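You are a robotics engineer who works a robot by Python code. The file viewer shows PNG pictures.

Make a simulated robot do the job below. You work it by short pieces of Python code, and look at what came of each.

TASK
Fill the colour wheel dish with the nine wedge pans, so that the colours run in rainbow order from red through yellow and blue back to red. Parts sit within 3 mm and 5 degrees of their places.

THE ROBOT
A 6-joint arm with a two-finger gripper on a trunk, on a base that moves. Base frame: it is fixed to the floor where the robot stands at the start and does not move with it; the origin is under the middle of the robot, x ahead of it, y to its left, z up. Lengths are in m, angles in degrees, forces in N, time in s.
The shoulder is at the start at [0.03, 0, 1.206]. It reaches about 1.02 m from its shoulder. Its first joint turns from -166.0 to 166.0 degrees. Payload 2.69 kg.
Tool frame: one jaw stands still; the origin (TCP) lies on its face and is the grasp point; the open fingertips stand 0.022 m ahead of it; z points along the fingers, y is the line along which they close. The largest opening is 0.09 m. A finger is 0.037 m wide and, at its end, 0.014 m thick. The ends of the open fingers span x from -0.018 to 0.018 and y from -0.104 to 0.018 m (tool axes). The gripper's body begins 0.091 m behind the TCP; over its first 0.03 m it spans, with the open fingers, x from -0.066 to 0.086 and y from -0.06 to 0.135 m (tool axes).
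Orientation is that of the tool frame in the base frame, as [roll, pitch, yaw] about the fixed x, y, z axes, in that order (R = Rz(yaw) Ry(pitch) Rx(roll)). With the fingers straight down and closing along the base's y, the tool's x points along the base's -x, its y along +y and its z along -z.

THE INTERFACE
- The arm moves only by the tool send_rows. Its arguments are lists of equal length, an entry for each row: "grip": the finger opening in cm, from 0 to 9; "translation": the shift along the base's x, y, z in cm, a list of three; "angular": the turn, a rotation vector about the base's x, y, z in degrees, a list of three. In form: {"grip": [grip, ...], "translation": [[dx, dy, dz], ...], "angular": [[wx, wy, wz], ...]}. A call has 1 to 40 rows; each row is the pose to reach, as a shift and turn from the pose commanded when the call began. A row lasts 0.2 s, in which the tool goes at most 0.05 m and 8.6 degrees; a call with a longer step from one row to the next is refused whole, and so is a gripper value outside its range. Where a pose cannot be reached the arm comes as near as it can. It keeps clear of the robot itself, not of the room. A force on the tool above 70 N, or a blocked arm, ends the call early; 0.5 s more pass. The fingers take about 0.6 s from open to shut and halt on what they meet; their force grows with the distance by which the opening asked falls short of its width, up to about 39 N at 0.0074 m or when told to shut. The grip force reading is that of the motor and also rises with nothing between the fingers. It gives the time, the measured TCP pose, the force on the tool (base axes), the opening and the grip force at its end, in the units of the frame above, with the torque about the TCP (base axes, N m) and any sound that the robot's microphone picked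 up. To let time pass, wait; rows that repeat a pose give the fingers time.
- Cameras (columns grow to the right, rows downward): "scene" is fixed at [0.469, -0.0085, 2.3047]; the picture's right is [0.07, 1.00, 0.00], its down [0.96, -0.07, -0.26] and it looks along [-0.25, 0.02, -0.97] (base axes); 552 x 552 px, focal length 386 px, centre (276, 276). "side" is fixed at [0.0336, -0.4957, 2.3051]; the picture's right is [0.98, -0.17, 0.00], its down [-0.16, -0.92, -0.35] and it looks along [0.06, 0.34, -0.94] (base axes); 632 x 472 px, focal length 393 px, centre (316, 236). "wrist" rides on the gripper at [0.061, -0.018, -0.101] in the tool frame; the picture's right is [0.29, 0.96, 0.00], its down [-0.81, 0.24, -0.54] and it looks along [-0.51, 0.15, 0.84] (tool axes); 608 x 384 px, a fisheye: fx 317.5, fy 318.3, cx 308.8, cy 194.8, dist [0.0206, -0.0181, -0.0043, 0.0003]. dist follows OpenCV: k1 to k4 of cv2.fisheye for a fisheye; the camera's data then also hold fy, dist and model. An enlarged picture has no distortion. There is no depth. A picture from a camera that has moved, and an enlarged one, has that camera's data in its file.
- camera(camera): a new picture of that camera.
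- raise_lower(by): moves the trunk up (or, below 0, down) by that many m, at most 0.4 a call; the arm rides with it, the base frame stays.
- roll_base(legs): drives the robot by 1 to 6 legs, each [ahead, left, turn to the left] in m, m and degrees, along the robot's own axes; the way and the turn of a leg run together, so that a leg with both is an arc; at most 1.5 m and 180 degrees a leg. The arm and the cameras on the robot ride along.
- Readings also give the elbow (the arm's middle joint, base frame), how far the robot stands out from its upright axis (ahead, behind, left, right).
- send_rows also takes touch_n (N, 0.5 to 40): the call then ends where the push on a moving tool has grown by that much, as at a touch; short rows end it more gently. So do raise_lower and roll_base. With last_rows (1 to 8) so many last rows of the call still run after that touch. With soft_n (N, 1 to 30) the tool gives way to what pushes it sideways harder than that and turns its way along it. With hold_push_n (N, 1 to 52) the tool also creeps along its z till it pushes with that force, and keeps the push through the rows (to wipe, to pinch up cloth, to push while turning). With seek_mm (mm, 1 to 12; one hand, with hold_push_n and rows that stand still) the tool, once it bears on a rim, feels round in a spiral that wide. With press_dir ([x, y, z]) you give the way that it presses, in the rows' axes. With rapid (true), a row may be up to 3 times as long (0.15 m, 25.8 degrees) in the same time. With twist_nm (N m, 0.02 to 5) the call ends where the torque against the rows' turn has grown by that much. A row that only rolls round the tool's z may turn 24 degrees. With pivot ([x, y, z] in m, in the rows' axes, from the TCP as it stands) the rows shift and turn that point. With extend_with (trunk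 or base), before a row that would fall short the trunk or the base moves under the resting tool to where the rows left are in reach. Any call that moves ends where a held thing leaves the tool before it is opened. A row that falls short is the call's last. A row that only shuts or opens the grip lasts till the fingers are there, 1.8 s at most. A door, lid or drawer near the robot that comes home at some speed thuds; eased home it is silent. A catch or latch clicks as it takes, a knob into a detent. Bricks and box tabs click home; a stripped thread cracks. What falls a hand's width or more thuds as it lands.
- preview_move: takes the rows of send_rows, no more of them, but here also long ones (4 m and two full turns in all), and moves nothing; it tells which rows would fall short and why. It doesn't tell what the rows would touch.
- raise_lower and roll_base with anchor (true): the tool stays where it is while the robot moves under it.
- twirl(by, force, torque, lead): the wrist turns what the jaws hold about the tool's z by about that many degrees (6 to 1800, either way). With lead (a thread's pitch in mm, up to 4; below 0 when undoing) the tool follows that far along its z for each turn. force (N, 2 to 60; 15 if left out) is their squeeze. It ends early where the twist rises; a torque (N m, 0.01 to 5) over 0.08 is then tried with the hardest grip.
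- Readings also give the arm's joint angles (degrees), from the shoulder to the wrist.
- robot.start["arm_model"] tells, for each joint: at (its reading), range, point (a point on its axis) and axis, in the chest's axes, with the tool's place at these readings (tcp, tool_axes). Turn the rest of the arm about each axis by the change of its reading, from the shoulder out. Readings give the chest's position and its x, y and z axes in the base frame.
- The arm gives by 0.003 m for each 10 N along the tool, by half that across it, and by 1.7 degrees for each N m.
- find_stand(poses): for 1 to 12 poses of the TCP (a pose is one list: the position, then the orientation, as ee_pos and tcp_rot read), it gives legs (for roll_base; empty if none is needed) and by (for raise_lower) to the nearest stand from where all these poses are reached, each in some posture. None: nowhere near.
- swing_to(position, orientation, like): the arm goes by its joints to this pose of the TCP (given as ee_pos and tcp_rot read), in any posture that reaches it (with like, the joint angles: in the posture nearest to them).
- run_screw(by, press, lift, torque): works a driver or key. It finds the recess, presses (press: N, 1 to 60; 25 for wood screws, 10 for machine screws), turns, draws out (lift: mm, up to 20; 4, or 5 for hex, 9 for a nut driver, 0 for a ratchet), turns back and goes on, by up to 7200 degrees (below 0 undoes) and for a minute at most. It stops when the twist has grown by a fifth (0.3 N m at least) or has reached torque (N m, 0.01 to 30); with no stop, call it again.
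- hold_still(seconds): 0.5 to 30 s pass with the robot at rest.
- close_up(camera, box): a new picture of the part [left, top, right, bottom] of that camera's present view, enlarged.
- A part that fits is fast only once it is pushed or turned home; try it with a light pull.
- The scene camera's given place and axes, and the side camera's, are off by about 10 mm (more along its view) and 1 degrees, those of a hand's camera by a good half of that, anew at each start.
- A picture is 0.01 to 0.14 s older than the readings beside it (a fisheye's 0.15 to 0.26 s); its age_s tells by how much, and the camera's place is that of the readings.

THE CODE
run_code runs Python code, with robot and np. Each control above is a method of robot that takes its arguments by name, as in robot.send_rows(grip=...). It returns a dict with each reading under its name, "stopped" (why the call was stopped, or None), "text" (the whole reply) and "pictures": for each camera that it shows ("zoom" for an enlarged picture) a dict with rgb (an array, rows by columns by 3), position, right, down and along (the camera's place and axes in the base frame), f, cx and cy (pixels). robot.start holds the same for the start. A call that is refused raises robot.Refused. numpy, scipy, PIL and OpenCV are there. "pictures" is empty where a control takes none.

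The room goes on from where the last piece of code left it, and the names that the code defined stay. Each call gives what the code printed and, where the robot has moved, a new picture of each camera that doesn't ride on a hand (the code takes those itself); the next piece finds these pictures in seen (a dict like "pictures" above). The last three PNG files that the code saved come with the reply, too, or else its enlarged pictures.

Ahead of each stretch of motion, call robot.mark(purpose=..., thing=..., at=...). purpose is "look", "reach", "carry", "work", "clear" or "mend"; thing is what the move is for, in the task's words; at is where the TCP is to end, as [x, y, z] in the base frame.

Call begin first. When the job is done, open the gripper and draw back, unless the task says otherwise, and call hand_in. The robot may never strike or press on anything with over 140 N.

Request:
begin()

```text
The code runs in /workdir/runs/start0.
t: 0.0
ee_pos: [0.2238, -0.4018, 1.0922]
tcp_rot: [179.9, -0.1, 179.9]
wrist_force: [-0.3, -0.1, -0.3]
ft_torque: [0.01, 0.01, 0.02]
opening: 0.0896
grip_force: 0.0
joint angles: [64.5, 17.8, 0.0, 119.8, 0.0, 42.3, -64.5]
elbow: [0.1022, -0.1486, 1.5806]
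trunk travel left (down, up): [-0.275, 0.265]
robot x, y, heading: [-0.003, 0.0023, -0.3]
stands out: [0.311, 0.27, 0.27, 0.51]
chest position: [0.0012, -0.0023, 1.2057]
chest axes: [[1.0, 0.0, -0.0013], [0.0, 1.0, 0.0019], [0.0013, -0.0019, 1.0]]
at 0 s; pictures: scene, side
```

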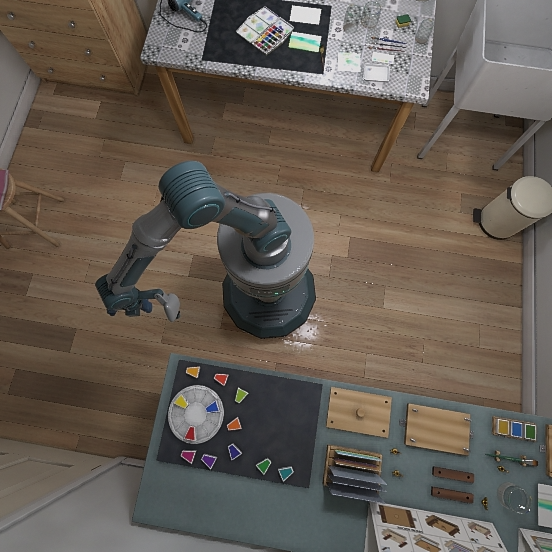

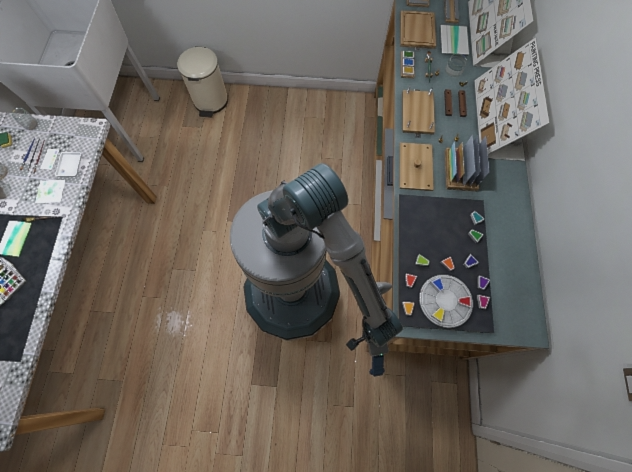

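```python
import json
print({k:(v if k not in('pictures',) else None) for k,v in robot.start.items()})
from PIL import Image
def save(p,name):
    Image.fromarray(p['rgb']).save(name)
r1=robot.close_up(camera='scene',box=[155,350,325,500]); z1=r1['pictures']['zoom']
r2=robot.close_up(camera='side',box=[385,190,515,345]); z2=r2['pictures']['zoom']
for z in (z1,z2): print({k:v for k,v in z.items() if k!='rgb'}, z['rgb'].shape)
save(z1,'a.png'); save(z2,'b.png')
```

```text
{'stopped': None, 'text': 't: 0.0\nee_pos: [0.2238, -0.4018, 1.0922]\ntcp_rot: [179.9, -0.1, 179.9]\nwrist_force: [-0.3, -0.1, -0.3]\nft_torque: [0.01, 0.01, 0.02]\nopening: 0.0896\ngrip_force: 0.0\njoint angles: [64.5, 17.8, 0.0, 119.8, 0.0, 42.3, -64.5]\nelbow: [0.1022, -0.1486, 1.5806]\ntrunk travel left (down, up): [-0.275, 0.265]\nrobot x, y, heading: [-0.003, 0.0023, -0.3]\nstands out: [0.311, 0.27, 0.27, 0.51]\nchest position: [0.0012, -0.0023, 1.2057]\nchest axes: [[1.0, 0.0, -0.0013], [0.0, 1.0, 0.0019], [0.0013, -0.0019, 1.0]]', 't': 0.0, 'ee_pos': [0.2238, -0.4018, 1.0922], 'tcp_rot': [179.9, -0.1, 179.9], 'wrist_force': [-0.3, -0.1, -0.3], 'ft_torque': [0.01, 0.01, 0.02], 'opening': 0.0896, 'grip_force': 0.0, 'joint angles': [64.5, 17.8, 0.0, 119.8, 0.0, 42.3, -64.5], 'elbow': [0.1022, -0.1486, 1.5806], 'trunk travel left (down, up)': [-0.275, 0.265], 'robot x, y, heading': [-0.003, 0.0023, -0.3], 'stands out': [0.311, 0.27, 0.27, 0.51], 'chest position': [0.0012, -0.0023, 1.2057], 'chest axes': [[1.0, 0.0, -0.0013], [0.0, 1.0, 0.0019], [0.0013, -0.0019, 1.0]], 'pictures': None, 'arm_model': {'at': [64.48, 17.81, 0.0, 119.8, -0.01, 42.34, -64.46], 'range': [[-164.0, 164.0], [-84.0, 118.0], [0.0, 0.0], [2.0, 147.0], [-164.0, 164.0], [-115.0, 115.0], [-172.0, 172.0]], 'point': [[0.0286, 0.002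, -0.1724], [0.0284, 0.0023, 0.0007], [0.0443, -0.031, 0.1166], [0.0976, -0.1428, 0.3752], [0.1451, -0.2422, 0.3136], [0.2193, -0.3975, 0.126], [0.2194, -0.3977, 0.056]], 'axis': [[0.0013, -0.0019, -1.0], [0.9024, 0.4309, 0.0004], [0.0, 0.0, 0.0], [0.9024, 0.4309, 0.0004], [0.2915, -0.6099, -0.7369], [0.9023, 0.4311, 0.0002], [0.0016, -0.0028, -1.0]], 'slides': [False, False, False, False, False, False, False], 'tcp': [0.2196, -0.3981, -0.112], 'tool_axes': [[-1.0, 0.0, -0.0016], [0.0, 1.0, -0.0028], [0.0016, -0.0028, -1.0]]}}
{'position': array([ 0.469 , -0.0085,  2.3047]), 'right': array([0.074 , 0.9973, 0.    ]), 'down': array([ 0.9643, -0.0716, -0.255 ]), 'along': array([-0.2543,  0.0189, -0.9669]), 'f': 1253.7, 'cx': 392.9, 'cy': -207.8, 'age_s': 0.097} (552, 552, 3)
{'position': array([ 0.0336, -0.4957,  2.3051]), 'right': array([ 0.9848, -0.1736,  0.    ]), 'down': array([-0.1628, -0.9233, -0.3478]), 'along': array([ 0.0604,  0.3426, -0.9376]), 'f': 1197.6, 'cx': -92.1, 'cy': 140.1, 'age_s': 0.106} (472, 632, 3)
at 0 s; pictures: a.png, b.png
```

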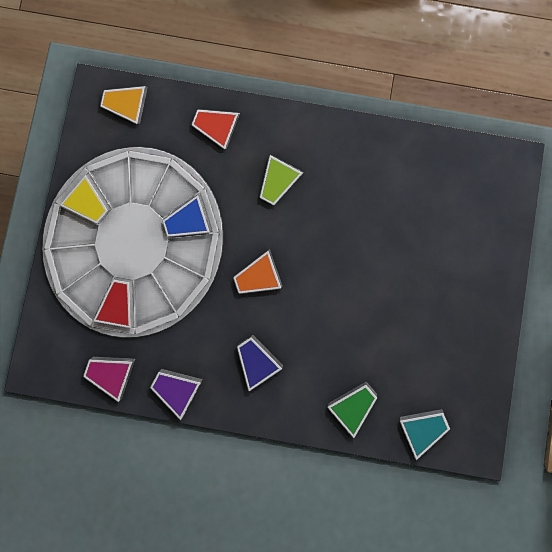

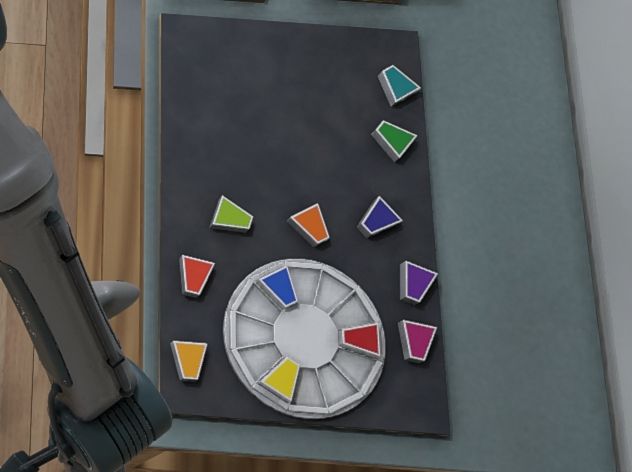

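```python
r1=robot.close_up(camera='scene',box=[160,362,252,454]); z3=r1['pictures']['zoom']
r2=robot.close_up(camera='side',box=[397,255,502,334]); z4=r2['pictures']['zoom']
for z in (z3,z4): print({k:v for k,v in z.items() if k!='rgb'}, z['rgb'].shape)
def save(p,name,s=1):
    im=Image.fromarray(p['rgb'])
    if s!=1: im=im.resize((int(im.width*s),int(im.height*s)),Image.BICUBIC)
    im.save(name)
save(z3,'a.png',2); save(z4,'b.png',2)
w=robot.camera(camera='wrist')['pictures']['wrist']; save(w,'c.png',1.5)
print({k:v for k,v in w.items() if k!='rgb'})
```

```text
{'position': array([ 0.469 , -0.0085,  2.3047]), 'right': array([0.074 , 0.9973, 0.    ]), 'down': array([ 0.9643, -0.0716, -0.255 ]), 'along': array([-0.2543,  0.0189, -0.9669]), 'f': 2316.6, 'cx': 696.0, 'cy': -516.0, 'age_s': 0.097} (552, 552, 3)
{'position': array([ 0.0336, -0.4957,  2.3051]), 'right': array([ 0.9848, -0.1736,  0.    ]), 'down': array([-0.1628, -0.9233, -0.3478]), 'along': array([ 0.0604,  0.3426, -0.9376]), 'f': 2349.7, 'cx': -481.6, 'cy': -113.5, 'age_s': 0.106} (472, 632, 3)
{'position': array([ 0.1611, -0.42  ,  1.1914]), 'right': array([-0.2884,  0.9575,  0.0014]), 'down': array([0.809 , 0.2428, 0.5353]), 'along': array([ 0.5122,  0.1555, -0.8447]), 'f': 317.5, 'cx': 308.8, 'cy': 194.8, 'fy': 318.3, 'dist': array([ 0.0206, -0.0181, -0.0043,  0.0003]), 'model': 'fisheye', 'age_s': 0.216}
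at 0 s; pictures: a.png, b.png, c.png
```

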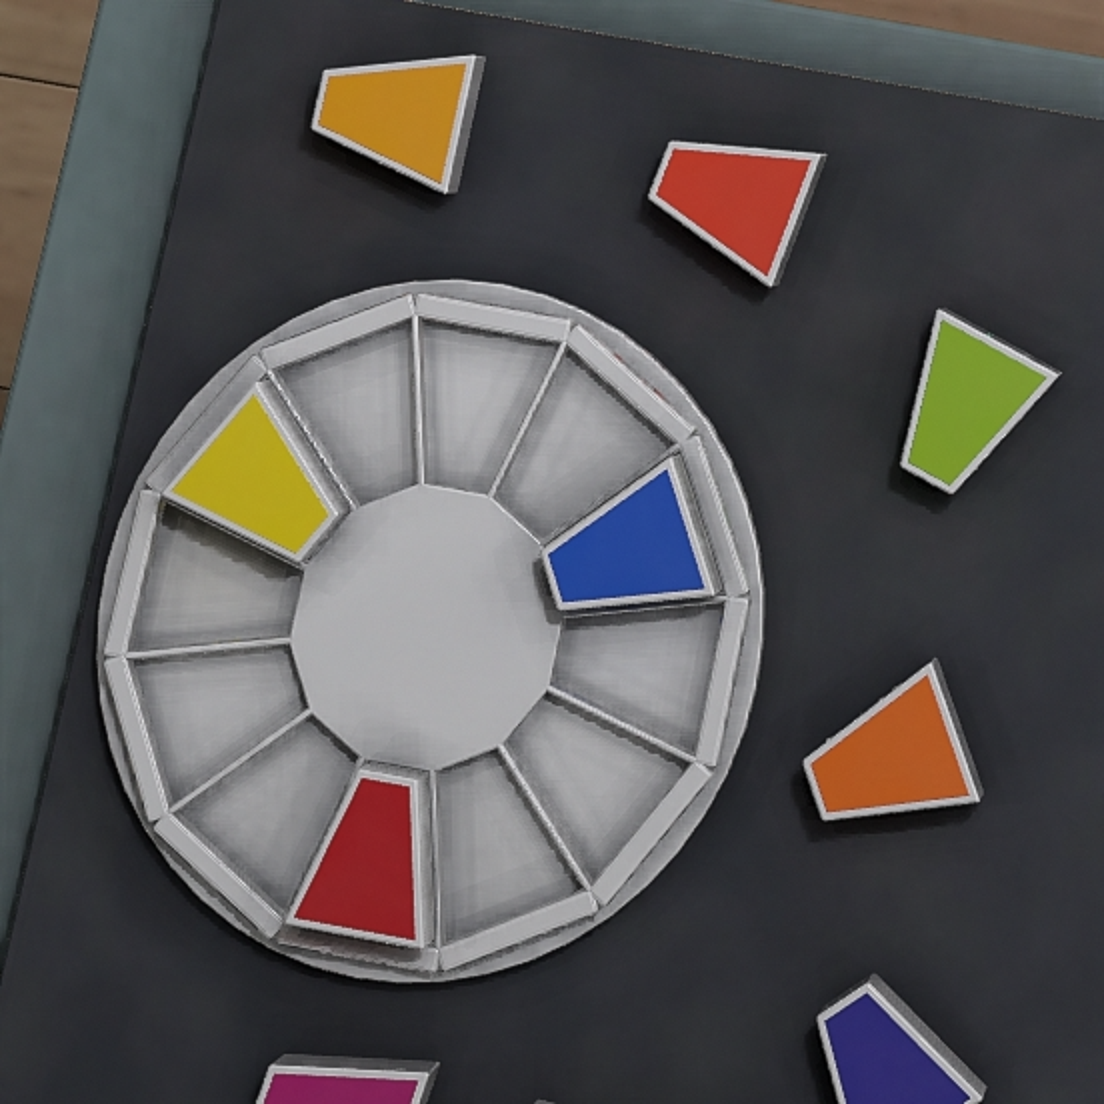

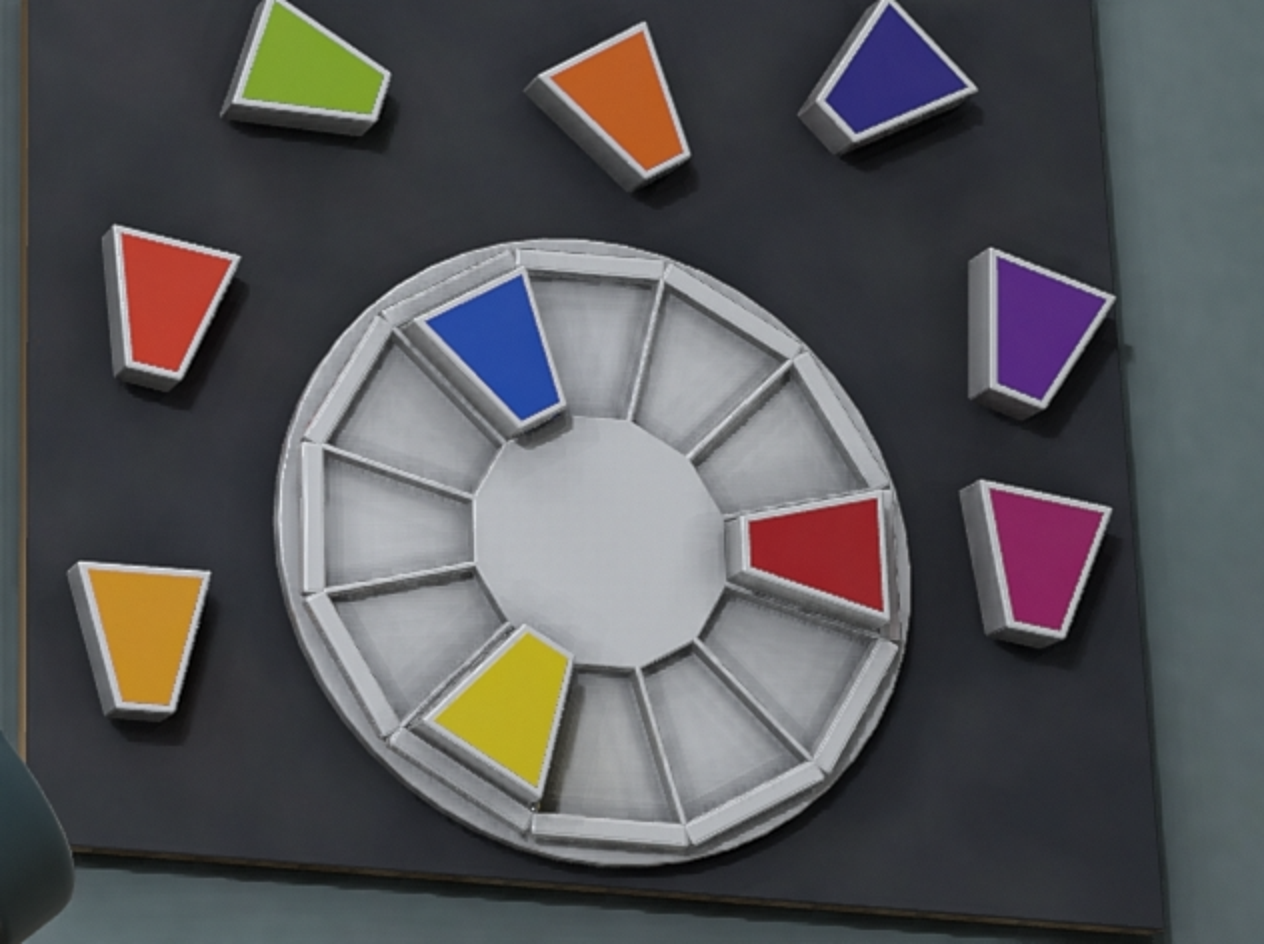

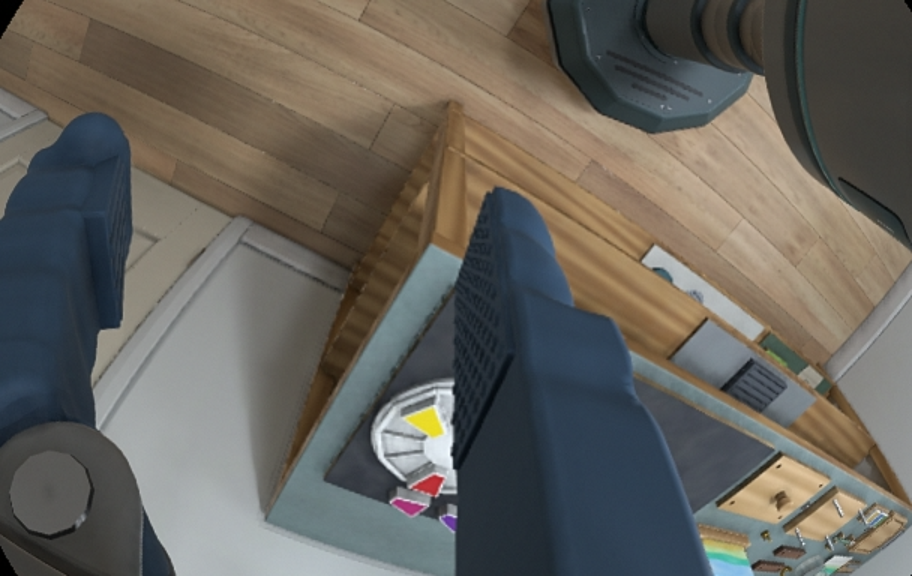

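```python
import cv2
from scipy.spatial.transform import Rotation as Ro
from scipy.optimize import least_squares
def ray(p,u,v):
    u=np.asarray(u,float); v=np.asarray(v,float)
    if p.get('model')=='fisheye':
        K=np.array([[p['f'],0,p['cx']],[0,p['fy'],p['cy']],[0,0,1]])
        q=cv2.fisheye.undistortPoints(np.stack([u,v],-1).reshape(-1,1,2),K,np.array(p['dist'])).reshape(u.shape+(2,))
        x,y=q[...,0],q[...,1]
    else:
        x=(u-p['cx'])/p['f']; y=(v-p['cy'])/p.get('fy',p['f'])
    d=x[...,None]*p['right']+y[...,None]*p['down']+p['along']
    return d/np.linalg.norm(d,axis=-1,keepdims=True)
def proj(p,X):
    X=np.asarray(X,float)-p['position']
    x=X@p['right']; y=X@p['down']; z=X@p['along']
    if p.get('model')=='fisheye':
        r=np.hypot(x,y); th=np.arctan2(r,z); k=p['dist']
        td=th*(1+k[0]*th**2+k[1]*th**4+k[2]*th**6+k[3]*th**8)
        return np.stack([p['f']*td*x/r+p['cx'],p['fy']*td*y/r+p['cy']],-1)
    return np.stack([p['f']*x/z+p['cx'],p.get('fy',p['f'])*y/z+p['cy']],-1)
def onz(p,u,v,z):
    d=ray(p,u,v); t=(z-p['position'][2])/d[...,2]
    return p['position']+t[...,None]*d
def tri(obs):
    A=np.zeros((3,3)); b=np.zeros(3)
    for p,u,v in obs:
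        d=ray(p,u,v); M=np.eye(3)-np.outer(d,d); A+=M; b+=M@p['position']
    X=np.linalg.solve(A,b)
    return X,[np.linalg.norm(np.cross(X-p['position'],ray(p,u,v))) for p,u,v in obs]
sc={'yo':(124,103),'ro':(217,127),'yg':(280,179),'o':(259,275),'bv':(258,364),'v':(177,392),'rv':(108,377),'g':(353,410),'bg':(424,433),'Y':(85,199),'B':(187,218),'R':(115,305)}
sd={'yo':(190,358),'ro':(196,273),'yg':(233,213),'o':(312,223),'bv':(381,216),'v':(419,280),'rv':(419,340),'g':(396,139),'bg':(400,84),'Y':(282,379),'B':(280,287),'R':(362,338)}
for k in sc:
    X,e=tri([(z1,*sc[k]),(z2,*sd[k])]); print(k,X.round(4),np.round(e,4), z1['rgb'][sc[k][1],sc[k][0]], z2['rgb'][sd[k][1],sd[k][0]])
f1=robot.close_up(camera='scene',box=[92,250,184,342])['pictures']['zoom']
f2=robot.close_up(camera='side',box=[320,305,425,384])['pictures']['zoom']
save(f1,'a.png',1.5); save(f2,'b.png',1.5)
f3=robot.close_up(camera='wrist',box=[0,20,450,304])['pictures']['zoom']; save(f3,'c.png',1.5)
print({k:v for k,v in f3.items() if k!='rgb'})
```

```text
yo [ 0.4205 -0.305   0.8493] [0.006 0.006] [192 136  36] [196 141  41]
ro [ 0.455  -0.2025  0.8462] [0.0052 0.0052] [185  62  47] [188  64  49]
yg [ 0.5173 -0.1355  0.8534] [0.0032 0.0032] [128 159  48] [128 163  47]
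o [ 0.6157 -0.1638  0.8451] [0.0038 0.0038] [185  92  38] [187  94  37]
bv [ 0.7058 -0.1695  0.8426] [0.0037 0.0037] [ 50  46 115] [ 50  47 119]
v [ 0.7273 -0.2575  0.8416] [0.0036 0.0036] [ 87  43 123] [ 86  43 127]
rv [ 0.7061 -0.3304  0.8385] [0.0053 0.0053] [134  35  89] [138  38  93]
g [ 0.7597 -0.0708  0.8376] [0.0035 0.0035] [ 42 115  50] [ 41 117  51]
bg [0.7877 0.0028 0.8399] [0.0029 0.0029] [ 36 110 115] [ 35 113 119]
Y [ 0.5208 -0.349   0.8556] [0.0053 0.0053] [188 169  31] [191 176  35]
B [ 0.5499 -0.2387  0.8538] [0.0043 0.0043] [ 39  73 157] [ 40  76 164]
R [ 0.6321 -0.3181  0.8533] [0.0059 0.0059] [147  35  39] [149  37  42]
{'position': array([ 0.1611, -0.42  ,  1.1914]), 'right': array([-0.2884,  0.9575,  0.0014]), 'down': array([0.809 , 0.2428, 0.5353]), 'along': array([ 0.5122,  0.1555, -0.8447]), 'f': 224.8, 'cx': 481.8, 'cy': 481.8, 'age_s': 0.216}
at 0 s; pictures: a.png, b.png, c.png
```

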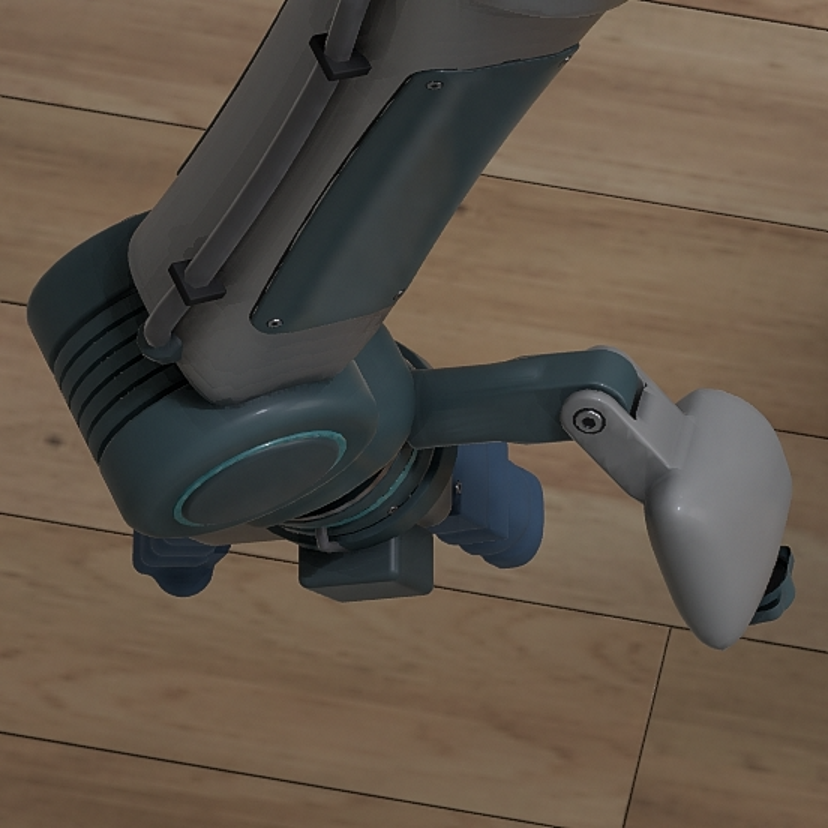

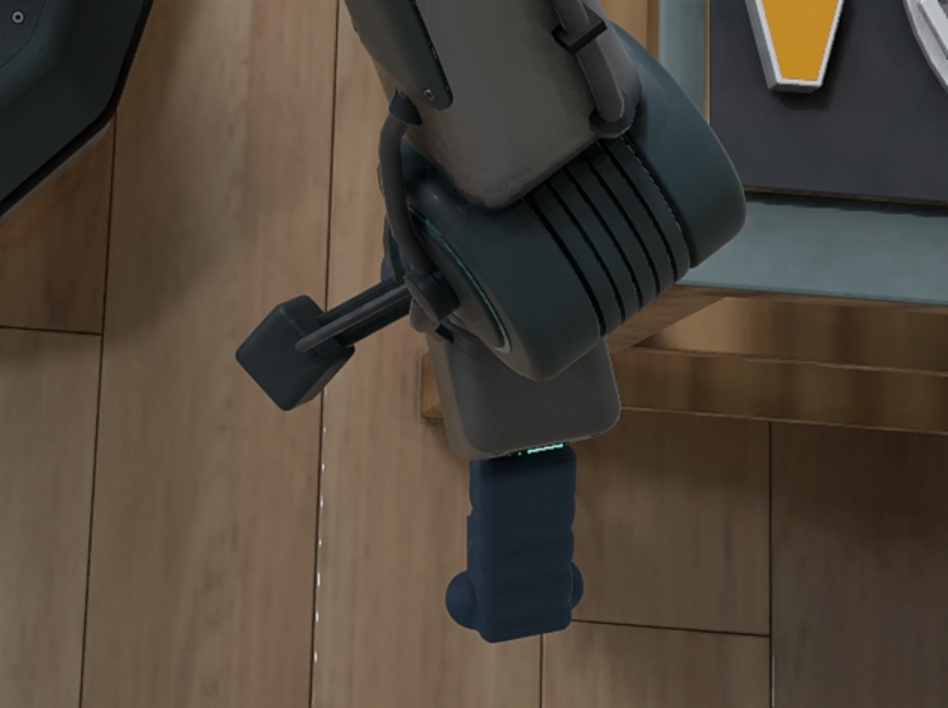

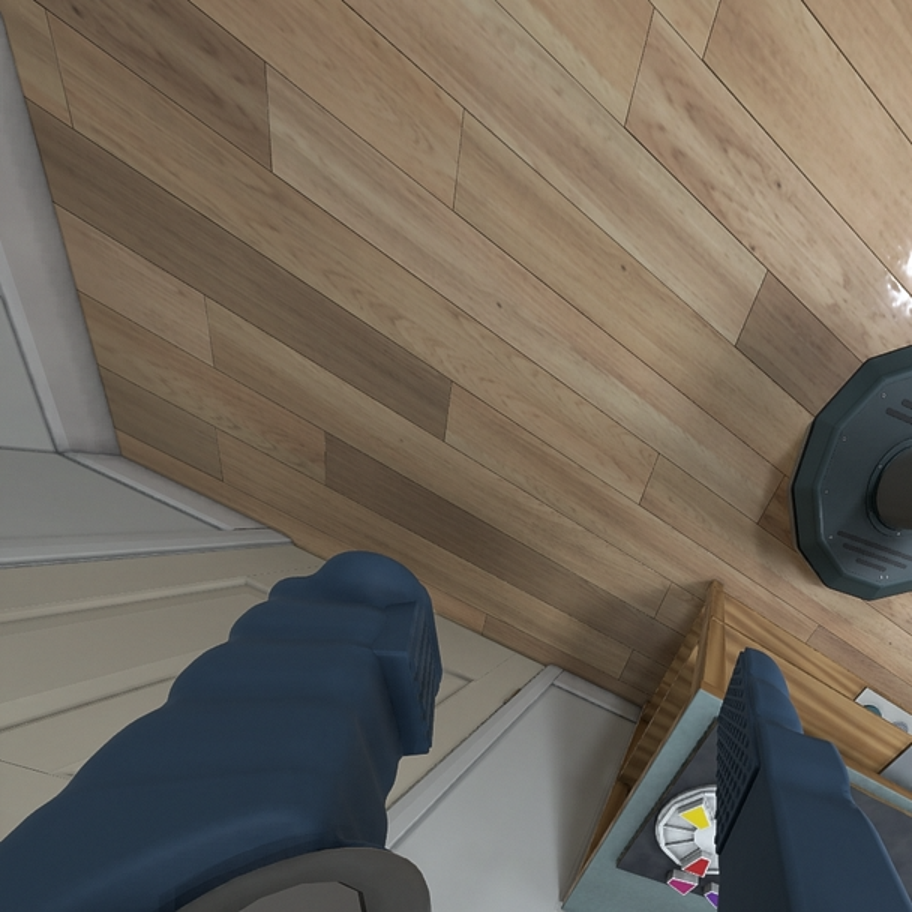

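```python
from scipy import ndimage as ndi
def quad_from_seed(p,seed,thr=None,show=None):
    im=p['rgb'].astype(float)
    u,v=int(round(seed[0])),int(round(seed[1]))
    c=np.median(im[v-2:v+3,u-2:u+3].reshape(-1,3),0)
    ch=lambda a:(a/(a.sum(-1,keepdims=True)+1e-6))
    d=np.linalg.norm(ch(im)-ch(c),axis=-1); d0=np.linalg.norm(ch(c)-1/3)
    m=(d<0.45*d0)&(im.sum(-1)>0.5*c.sum())
    lab,n=ndi.label(m); 
    if lab[v,u]==0: return None
    m=ndi.binary_fill_holes(lab==lab[v,u])
    cnt=max(cv2.findContours(m.astype(np.uint8),cv2.RETR_EXTERNAL,cv2.CHAIN_APPROX_NONE)[0],key=len)
    hull=cv2.convexHull(cnt)
    for e in np.linspace(0.01,0.1,40):
        q=cv2.approxPolyDP(hull,e*cv2.arcLength(hull,True),True)
        if len(q)<=4: break
    if len(q)!=4: return None
    q=q[:,0].astype(float)
    for it in range(2):
        lines=[]
        cen=q.mean(0)
        for i in range(4):
            a,b=q[i],q[(i+1)%4]; L=np.linalg.norm(b-a); t=(b-a)/L; nrm=np.array([t[1],-t[0]])
            if nrm@(a-cen)<0: nrm=-nrm
            pts=[]
            ss=np.linspace(-3.5,3.5,57)
            for s in np.linspace(0.15,0.85,max(8,int(L*0.7))):
                P=a+s*(b-a)+ss[:,None]*nrm
                val=np.stack([ndi.map_coordinates(im[...,k],[P[:,1],P[:,0]],order=1) for k in range(3)],-1)
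                k=np.argmin(c); g=val[:,k]
                j=np.argmax(g); lo=c[k]; hi=g[j]
                if hi-lo<40: continue
                half=(lo+hi)/2
                idx=np.where(g[:j+1]<half)[0]
                if len(idx)==0 or idx[-1]>=j: continue
                i0=idx[-1]; f=(half-g[i0])/(g[i0+1]-g[i0])
                pts.append(P[i0]+f*(P[i0+1]-P[i0]))
            if len(pts)<4: return None
            l=cv2.fitLine(np.array(pts,np.float32),cv2.DIST_HUBER,0,0.01,0.01).ravel()
            lines.append(l)
        nq=[]
        for i in range(4):
            l1,l2=lines[i-1],lines[i]
            s=np.linalg.solve(np.array([l1[:2],-l2[:2]]).T,l2[2:]-l1[2:])
            nq.append(l1[2:]+s[0]*l1[:2])
        q=np.array(nq,float)
    return q
def order(p,q,z):
    X=onz(p,q[:,0],q[:,1],z)
    a=sum(np.cross(X[i],X[(i+1)%4])[2] for i in range(4))
    if a<0: q=q[::-1]; X=X[::-1]
    L=[np.linalg.norm(X[(i+1)%4]-X[i]) for i in range(4)]
    i=int(np.argmin(L))
    return np.roll(q,-i,0)   # 0,1 narrow end ; 2,3 wide end, ccw
P0={k:tri([(z1,*sc[k]),(z2,*sd[k])])[0] for k in sc}
S0=robot.start['pictures']
obs0={}
for k in sc:
    o=[]
    for cam,zz,sp in (('scene',z1,sc[k]),('side',z2,sd[k])):
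        Xs=onz(zz,*sp,P0[k][2]); c=proj(S0[cam],Xs)
        hw=(46,46) if cam=='scene' else (53,40)
        p=robot.close_up(camera=cam,box=[int(c[0]-hw[0]),int(c[1]-hw[1]),int(c[0]+hw[0]),int(c[1]+hw[1])])['pictures']['zoom']
        q=quad_from_seed(p,proj(p,Xs)); q=order(p,q,P0[k][2]); o.append((p,q))
    obs0[k]=o
    X=np.array([tri([(o[0][0],*o[0][1][i]),(o[1][0],*o[1][1][i])])[0] for i in range(4)])
    L=[np.linalg.norm((X[(i+1)%4]-X[i])[:2])*1000 for i in range(4)]
    ax=(X[2]+X[3]-X[0]-X[1])/2
    print(k,X.mean(0).round(4),np.round(L,1),'len',round(np.linalg.norm(ax[:2])*1000,1),'ang',round(np.degrees(np.arctan2(ax[1],ax[0])),1),X[:,2].round(4))
save(obs0['o'][1][0],'a.png',2)
```

```text
yo [ 0.419  -0.3079  0.8521] [14.3 41.9 36.1 41.8] len 40.4 ang 75.8 [0.8525 0.8522 0.8513 0.8525]
ro [ 0.4516 -0.2067  0.8515] [14.3 42.  36.2 41.9] len 40.5 ang 65.6 [0.8519 0.8517 0.8506 0.8519]
yg [ 0.5198 -0.1394  0.8496] [14.4 41.9 36.1 42.2] len 40.7 ang 148.1 [0.8492 0.8488 0.8497 0.8509]
o [ 0.6171 -0.1676  0.8466] [14.5 42.  36.3 42. ] len 40.5 ang 106.9 [0.8468 0.846  0.846  0.8475]
bv [ 0.7017 -0.1725  0.844 ] [14.4 42.4 36.1 42.2] len 40.9 ang 27.6 [0.8448 0.8447 0.8431 0.8435]
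v [ 0.7242 -0.2616  0.8428] [14.4 42.3 36.5 42.1] len 40.7 ang 57.0 [0.8434 0.843  0.8419 0.8428]
rv [ 0.703  -0.3321  0.8431] [14.5 42.2 36.4 42. ] len 40.6 ang 67.4 [0.8436 0.8433 0.8421 0.8434]
g [ 0.7558 -0.0673  0.843 ] [14.5 42.  36.5 42.3] len 40.7 ang -51.2 [0.8431 0.8437 0.8433 0.8418]
bg [0.785  0.0063 0.8426] [14.5 42.  36.5 42. ] len 40.5 ang -69.8 [0.8424 0.843  0.8431 0.8417]
Y [ 0.5251 -0.3464  0.8565] [14.4 41.9 36.  41.8] len 40.5 ang -134.7 [0.8556 0.8559 0.8576 0.8567]
B [ 0.552  -0.2413  0.8562] [14.4 41.9 36.3 42. ] len 40.5 ang 105.7 [0.8564 0.8557 0.8554 0.8571]
R [ 0.6303 -0.3172  0.8534] [14.3 42.2 36.  42.3] len 40.8 ang -14.2 [0.8537 0.8543 0.853  0.8525]
at 0 s; pictures: a.png
```

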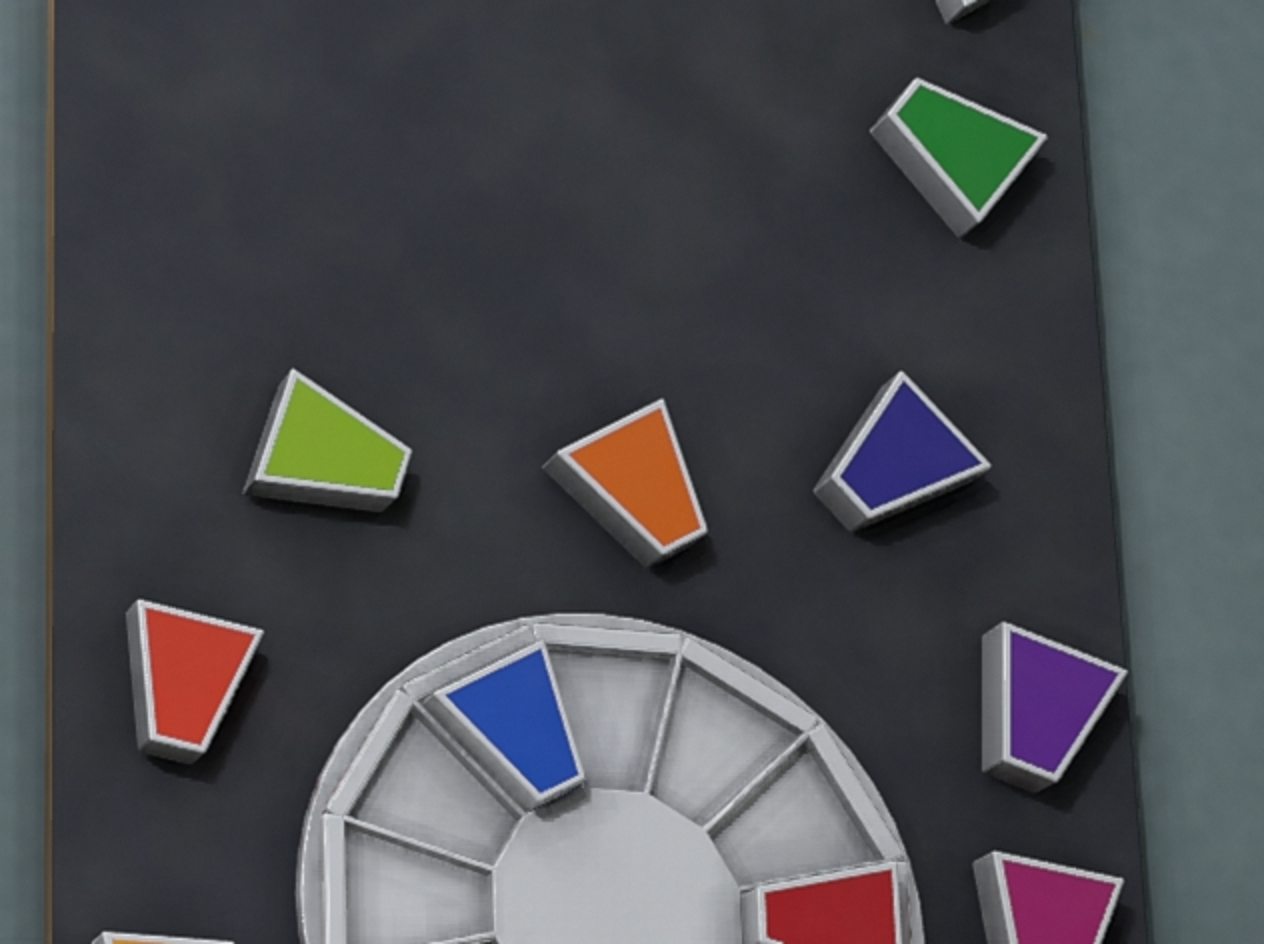

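```python
names=list(sc.keys()); loose=names[:9]
def corr(p,c):
    # c: 3 shift (base), 3 rotvec (base) for fixed cams
    Rm=Ro.from_rotvec(c[3:]).as_matrix(); q=dict(p)
    q['position']=p['position']+c[:3]
    for k in('right','down','along'): q[k]=Rm@p[k]
    return q
def face(x,y,a,z,sh):
    L,w0,w1=sh
    loc=np.array([[-L/2,w0/2],[-L/2,-w0/2],[L/2,-w1/2],[L/2,w1/2]])
    c,s=np.cos(a),np.sin(a)
    return np.c_[x+c*loc[:,0]-s*loc[:,1],y+s*loc[:,0]+c*loc[:,1],np.full(4,z)]
init={}
for k in names:
    o=obs0[k]; X=np.array([tri([(o[0][0],*o[0][1][i]),(o[1][0],*o[1][1][i])])[0] for i in range(4)])
    ax=(X[2]+X[3]-X[0]-X[1])/2; init[k]=[*X.mean(0)[:2],np.arctan2(ax[1],ax[0])]
def res0(x):
    cs=[x[:6],x[6:12]]; z,dz=x[12:14]; sh=x[14:17]; r=[]
    for i,k in enumerate(names):
        F=face(*x[17+3*i:20+3*i],z+(dz if k not in loose else 0),sh)
        for j in range(2):
            p,q=obs0[k][j]; r+=list(((proj(corr(p,cs[j]),F)-q)/0.3).ravel())
    for c in cs: r+=list(c[:3]/0.008)+list(c[3:]/np.radians(0.7))
    return np.array(r)
x0=np.r_[np.zeros(12),0.846,0.006,0.0405,0.0144,0.0362,np.array([init[k] for k in names]).ravel()]
s0=least_squares(res0,x0,x_scale='jac'); x=s0.x
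print(np.sqrt(np.mean(s0.fun**2)),x[:17].round(4))
for i,k in enumerate(names): print(k,x[17+3*i:19+3*i].round(4),round(np.degrees(x[19+3*i]),1))
CS={'scene':x[:6].copy(),'side':x[6:12].copy()}
zt,dz=x[12:14]
pose={k:x[17+3*i:20+3*i].copy() for i,k in enumerate(names)}
C=np.mean([pose[k][:2] for k in 'YBR'],0); print(C,[np.linalg.norm(pose[k][:2]-C) for k in 'YBR'],[np.degrees(np.arctan2(*(pose[k][:2]-C)[::-1])) for k in 'YBR'])
def ortho(p,cen,z,half,res=0.0002,ang=0):
    n=int(2*half/res); g=(np.arange(n)-n/2+0.5)*res
    A,B=np.meshgrid(g,-g); c,s=np.cos(ang),np.sin(ang)
    X=np.stack([cen[0]+c*A-s*B,cen[1]+s*A+c*B,np.full_like(A,z)],-1)
    uv=proj(p,X).astype(np.float32)
    return cv2.remap(p['rgb'],uv[...,0],uv[...,1],cv2.INTER_CUBIC)
a=ortho(corr(z3,CS['scene']),C,zt+dz-0.012,0.11); b=ortho(corr(z4,CS['side']),C,zt+dz-0.012,0.11)
Image.fromarray(a).save('a.png'); Image.fromarray(b).save('b.png')
```

```text
0.3486138790365366 [-1.500e-03  1.300e-03 -2.200e-03  5.800e-03 -4.900e-03 -7.300e-03
  1.500e-03 -1.300e-03  2.200e-03  5.000e-04 -5.900e-03  4.300e-03
  8.463e-01  8.000e-03  4.060e-02  1.430e-02  3.610e-02]
yo [ 0.4266 -0.302 ] 75.7
ro [ 0.4595 -0.2004] 65.6
yg [ 0.5279 -0.133 ] 147.7
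o [ 0.6247 -0.1617] 106.7
bv [ 0.7088 -0.1669] 27.7
v [ 0.7306 -0.256 ] 57.1
rv [ 0.7094 -0.3264] 67.5
g [ 0.7629 -0.0618] -51.7
bg [0.7921 0.0117] -70.2
Y [ 0.5325 -0.3406] -134.5
B [ 0.5596 -0.2354] 105.5
R [ 0.6372 -0.3115] -14.4
[ 0.57645473 -0.29582518] [np.float64(0.06277395472748555), np.float64(0.06275869382298721), np.float64(0.06276537636616024)] [np.float64(-134.45035234437336), np.float64(105.54864703847312), np.float64(-14.438787978876574)]
at 0 s; pictures: a.png, b.png
```

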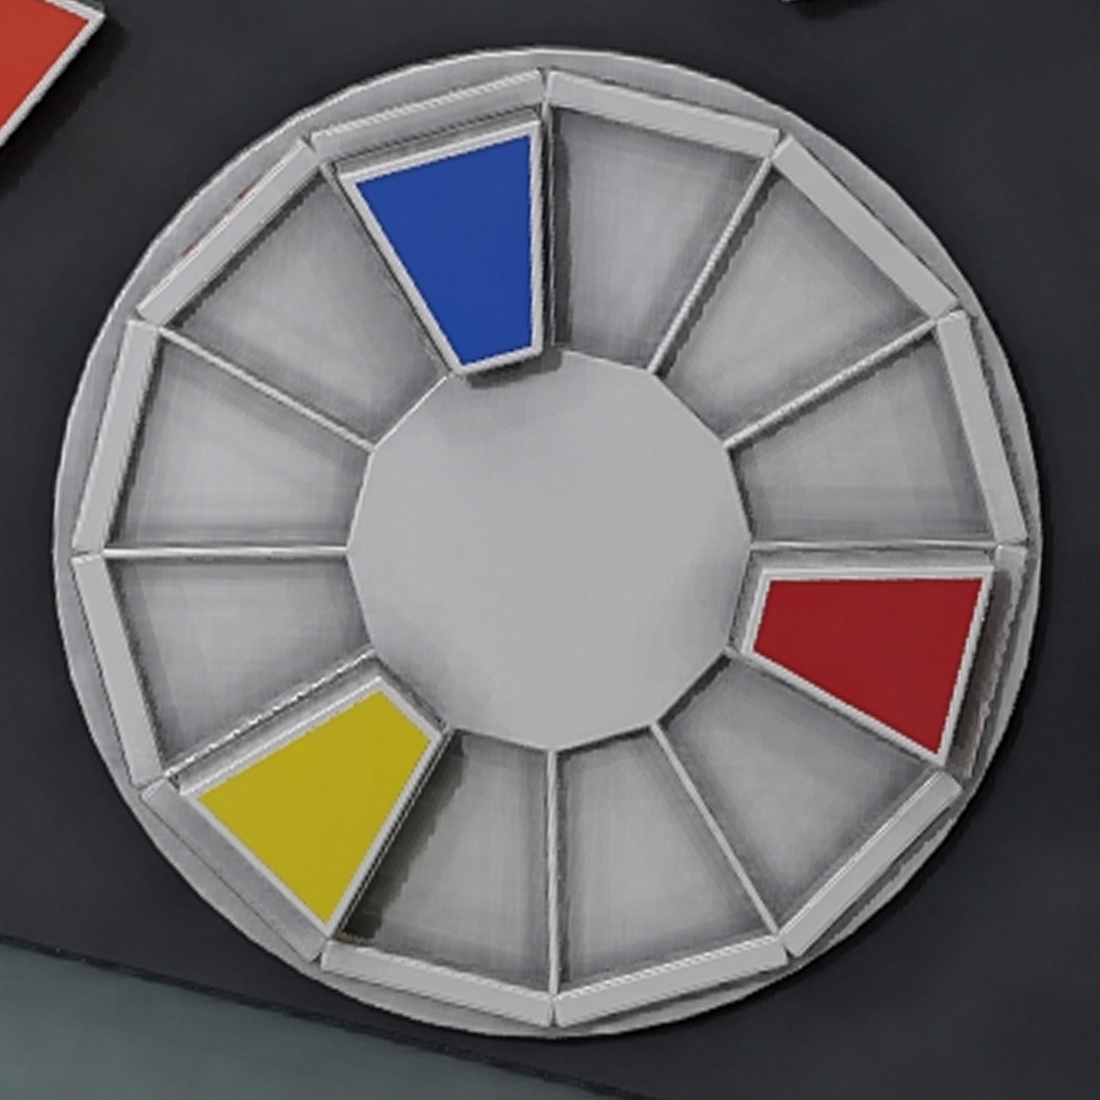

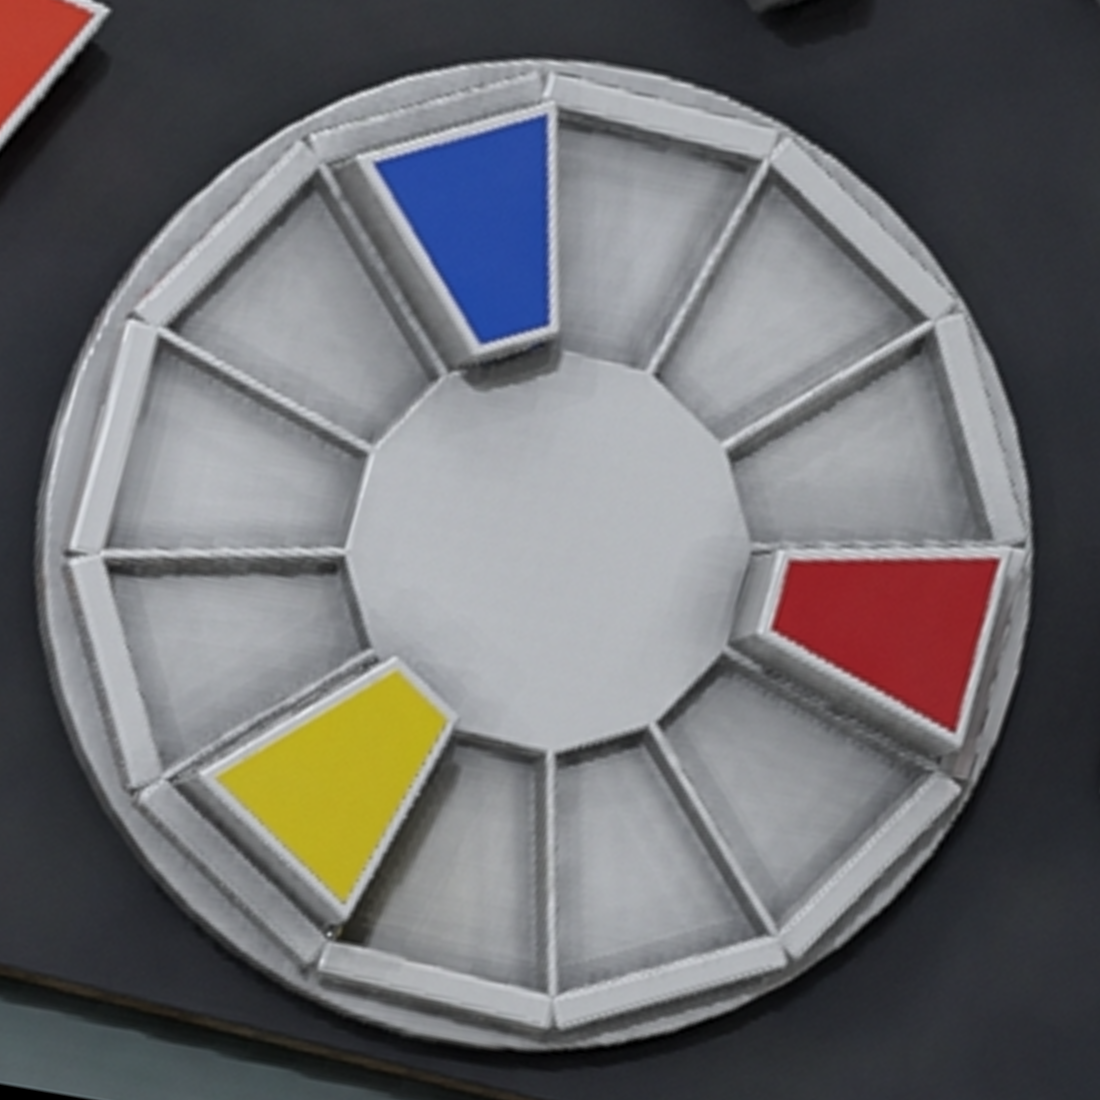

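```python
def Rof(rot): return Ro.from_euler('xyz',rot,degrees=True).as_matrix()
R0=Rof(robot.start['tcp_rot']); p0=np.array(robot.start['ee_pos'])
fa=robot.close_up(camera='wrist',box=[260,110,420,320])['pictures']['zoom']
fb=robot.close_up(camera='wrist',box=[0,60,130,240])['pictures']['zoom']
def draw(p,polys,s=1.5,col=(255,255,0)):
    im=cv2.resize(p['rgb'],None,fx=s,fy=s,interpolation=cv2.INTER_CUBIC)
    for X in polys:
        uv=(proj(p,X)+0.5)*s-0.5
        cv2.polylines(im,[np.round(uv*16).astype(np.int32)],True,col,1,cv2.LINE_AA,4)
    return im
def T(pts,R=R0,p=p0): return np.asarray(pts)@R.T+p
pad=lambda y:[[-.018,y,.022],[.018,y,.022],[.018,y,-.022],[-.018,y,-.022]]
def gam(im,g=0.6): return (255*(im/255.)**g).astype(np.uint8)
Image.fromarray(gam(draw(fa,[T(pad(0))],2))).save('a.png')
Image.fromarray(gam(draw(fb,[T(pad(-.09))],2))).save('b.png')
print(fa['rgb'].shape,fa['f'],fb['f'])
# pan height
p=corr(obs0['o'][1][0],CS['side'])
sh=x[14:17].copy()
rim=0.0022
sho=[sh[0]+2*rim,sh[1]-2*rim*np.tan(np.radians(15))+2*rim/np.cos(np.radians(15)),sh[2]+2*rim*np.tan(np.radians(15))+2*rim/np.cos(np.radians(15))]
print(sho)
im=draw(p,[face(*pose[k],zt-h,sho) for k in('o','bv','v','yg') for h in(0,0.02)],4)
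Image.fromarray(gam(im,0.8)[700:1600,900:2400]).save('c.png')
```

```text
(608, 608, 3) 849.0 589.9
[np.float64(0.044976593439812196), np.float64(0.017722160665441314), np.float64(0.041809938141406336)]
at 0 s; pictures: a.png, b.png, c.png
```

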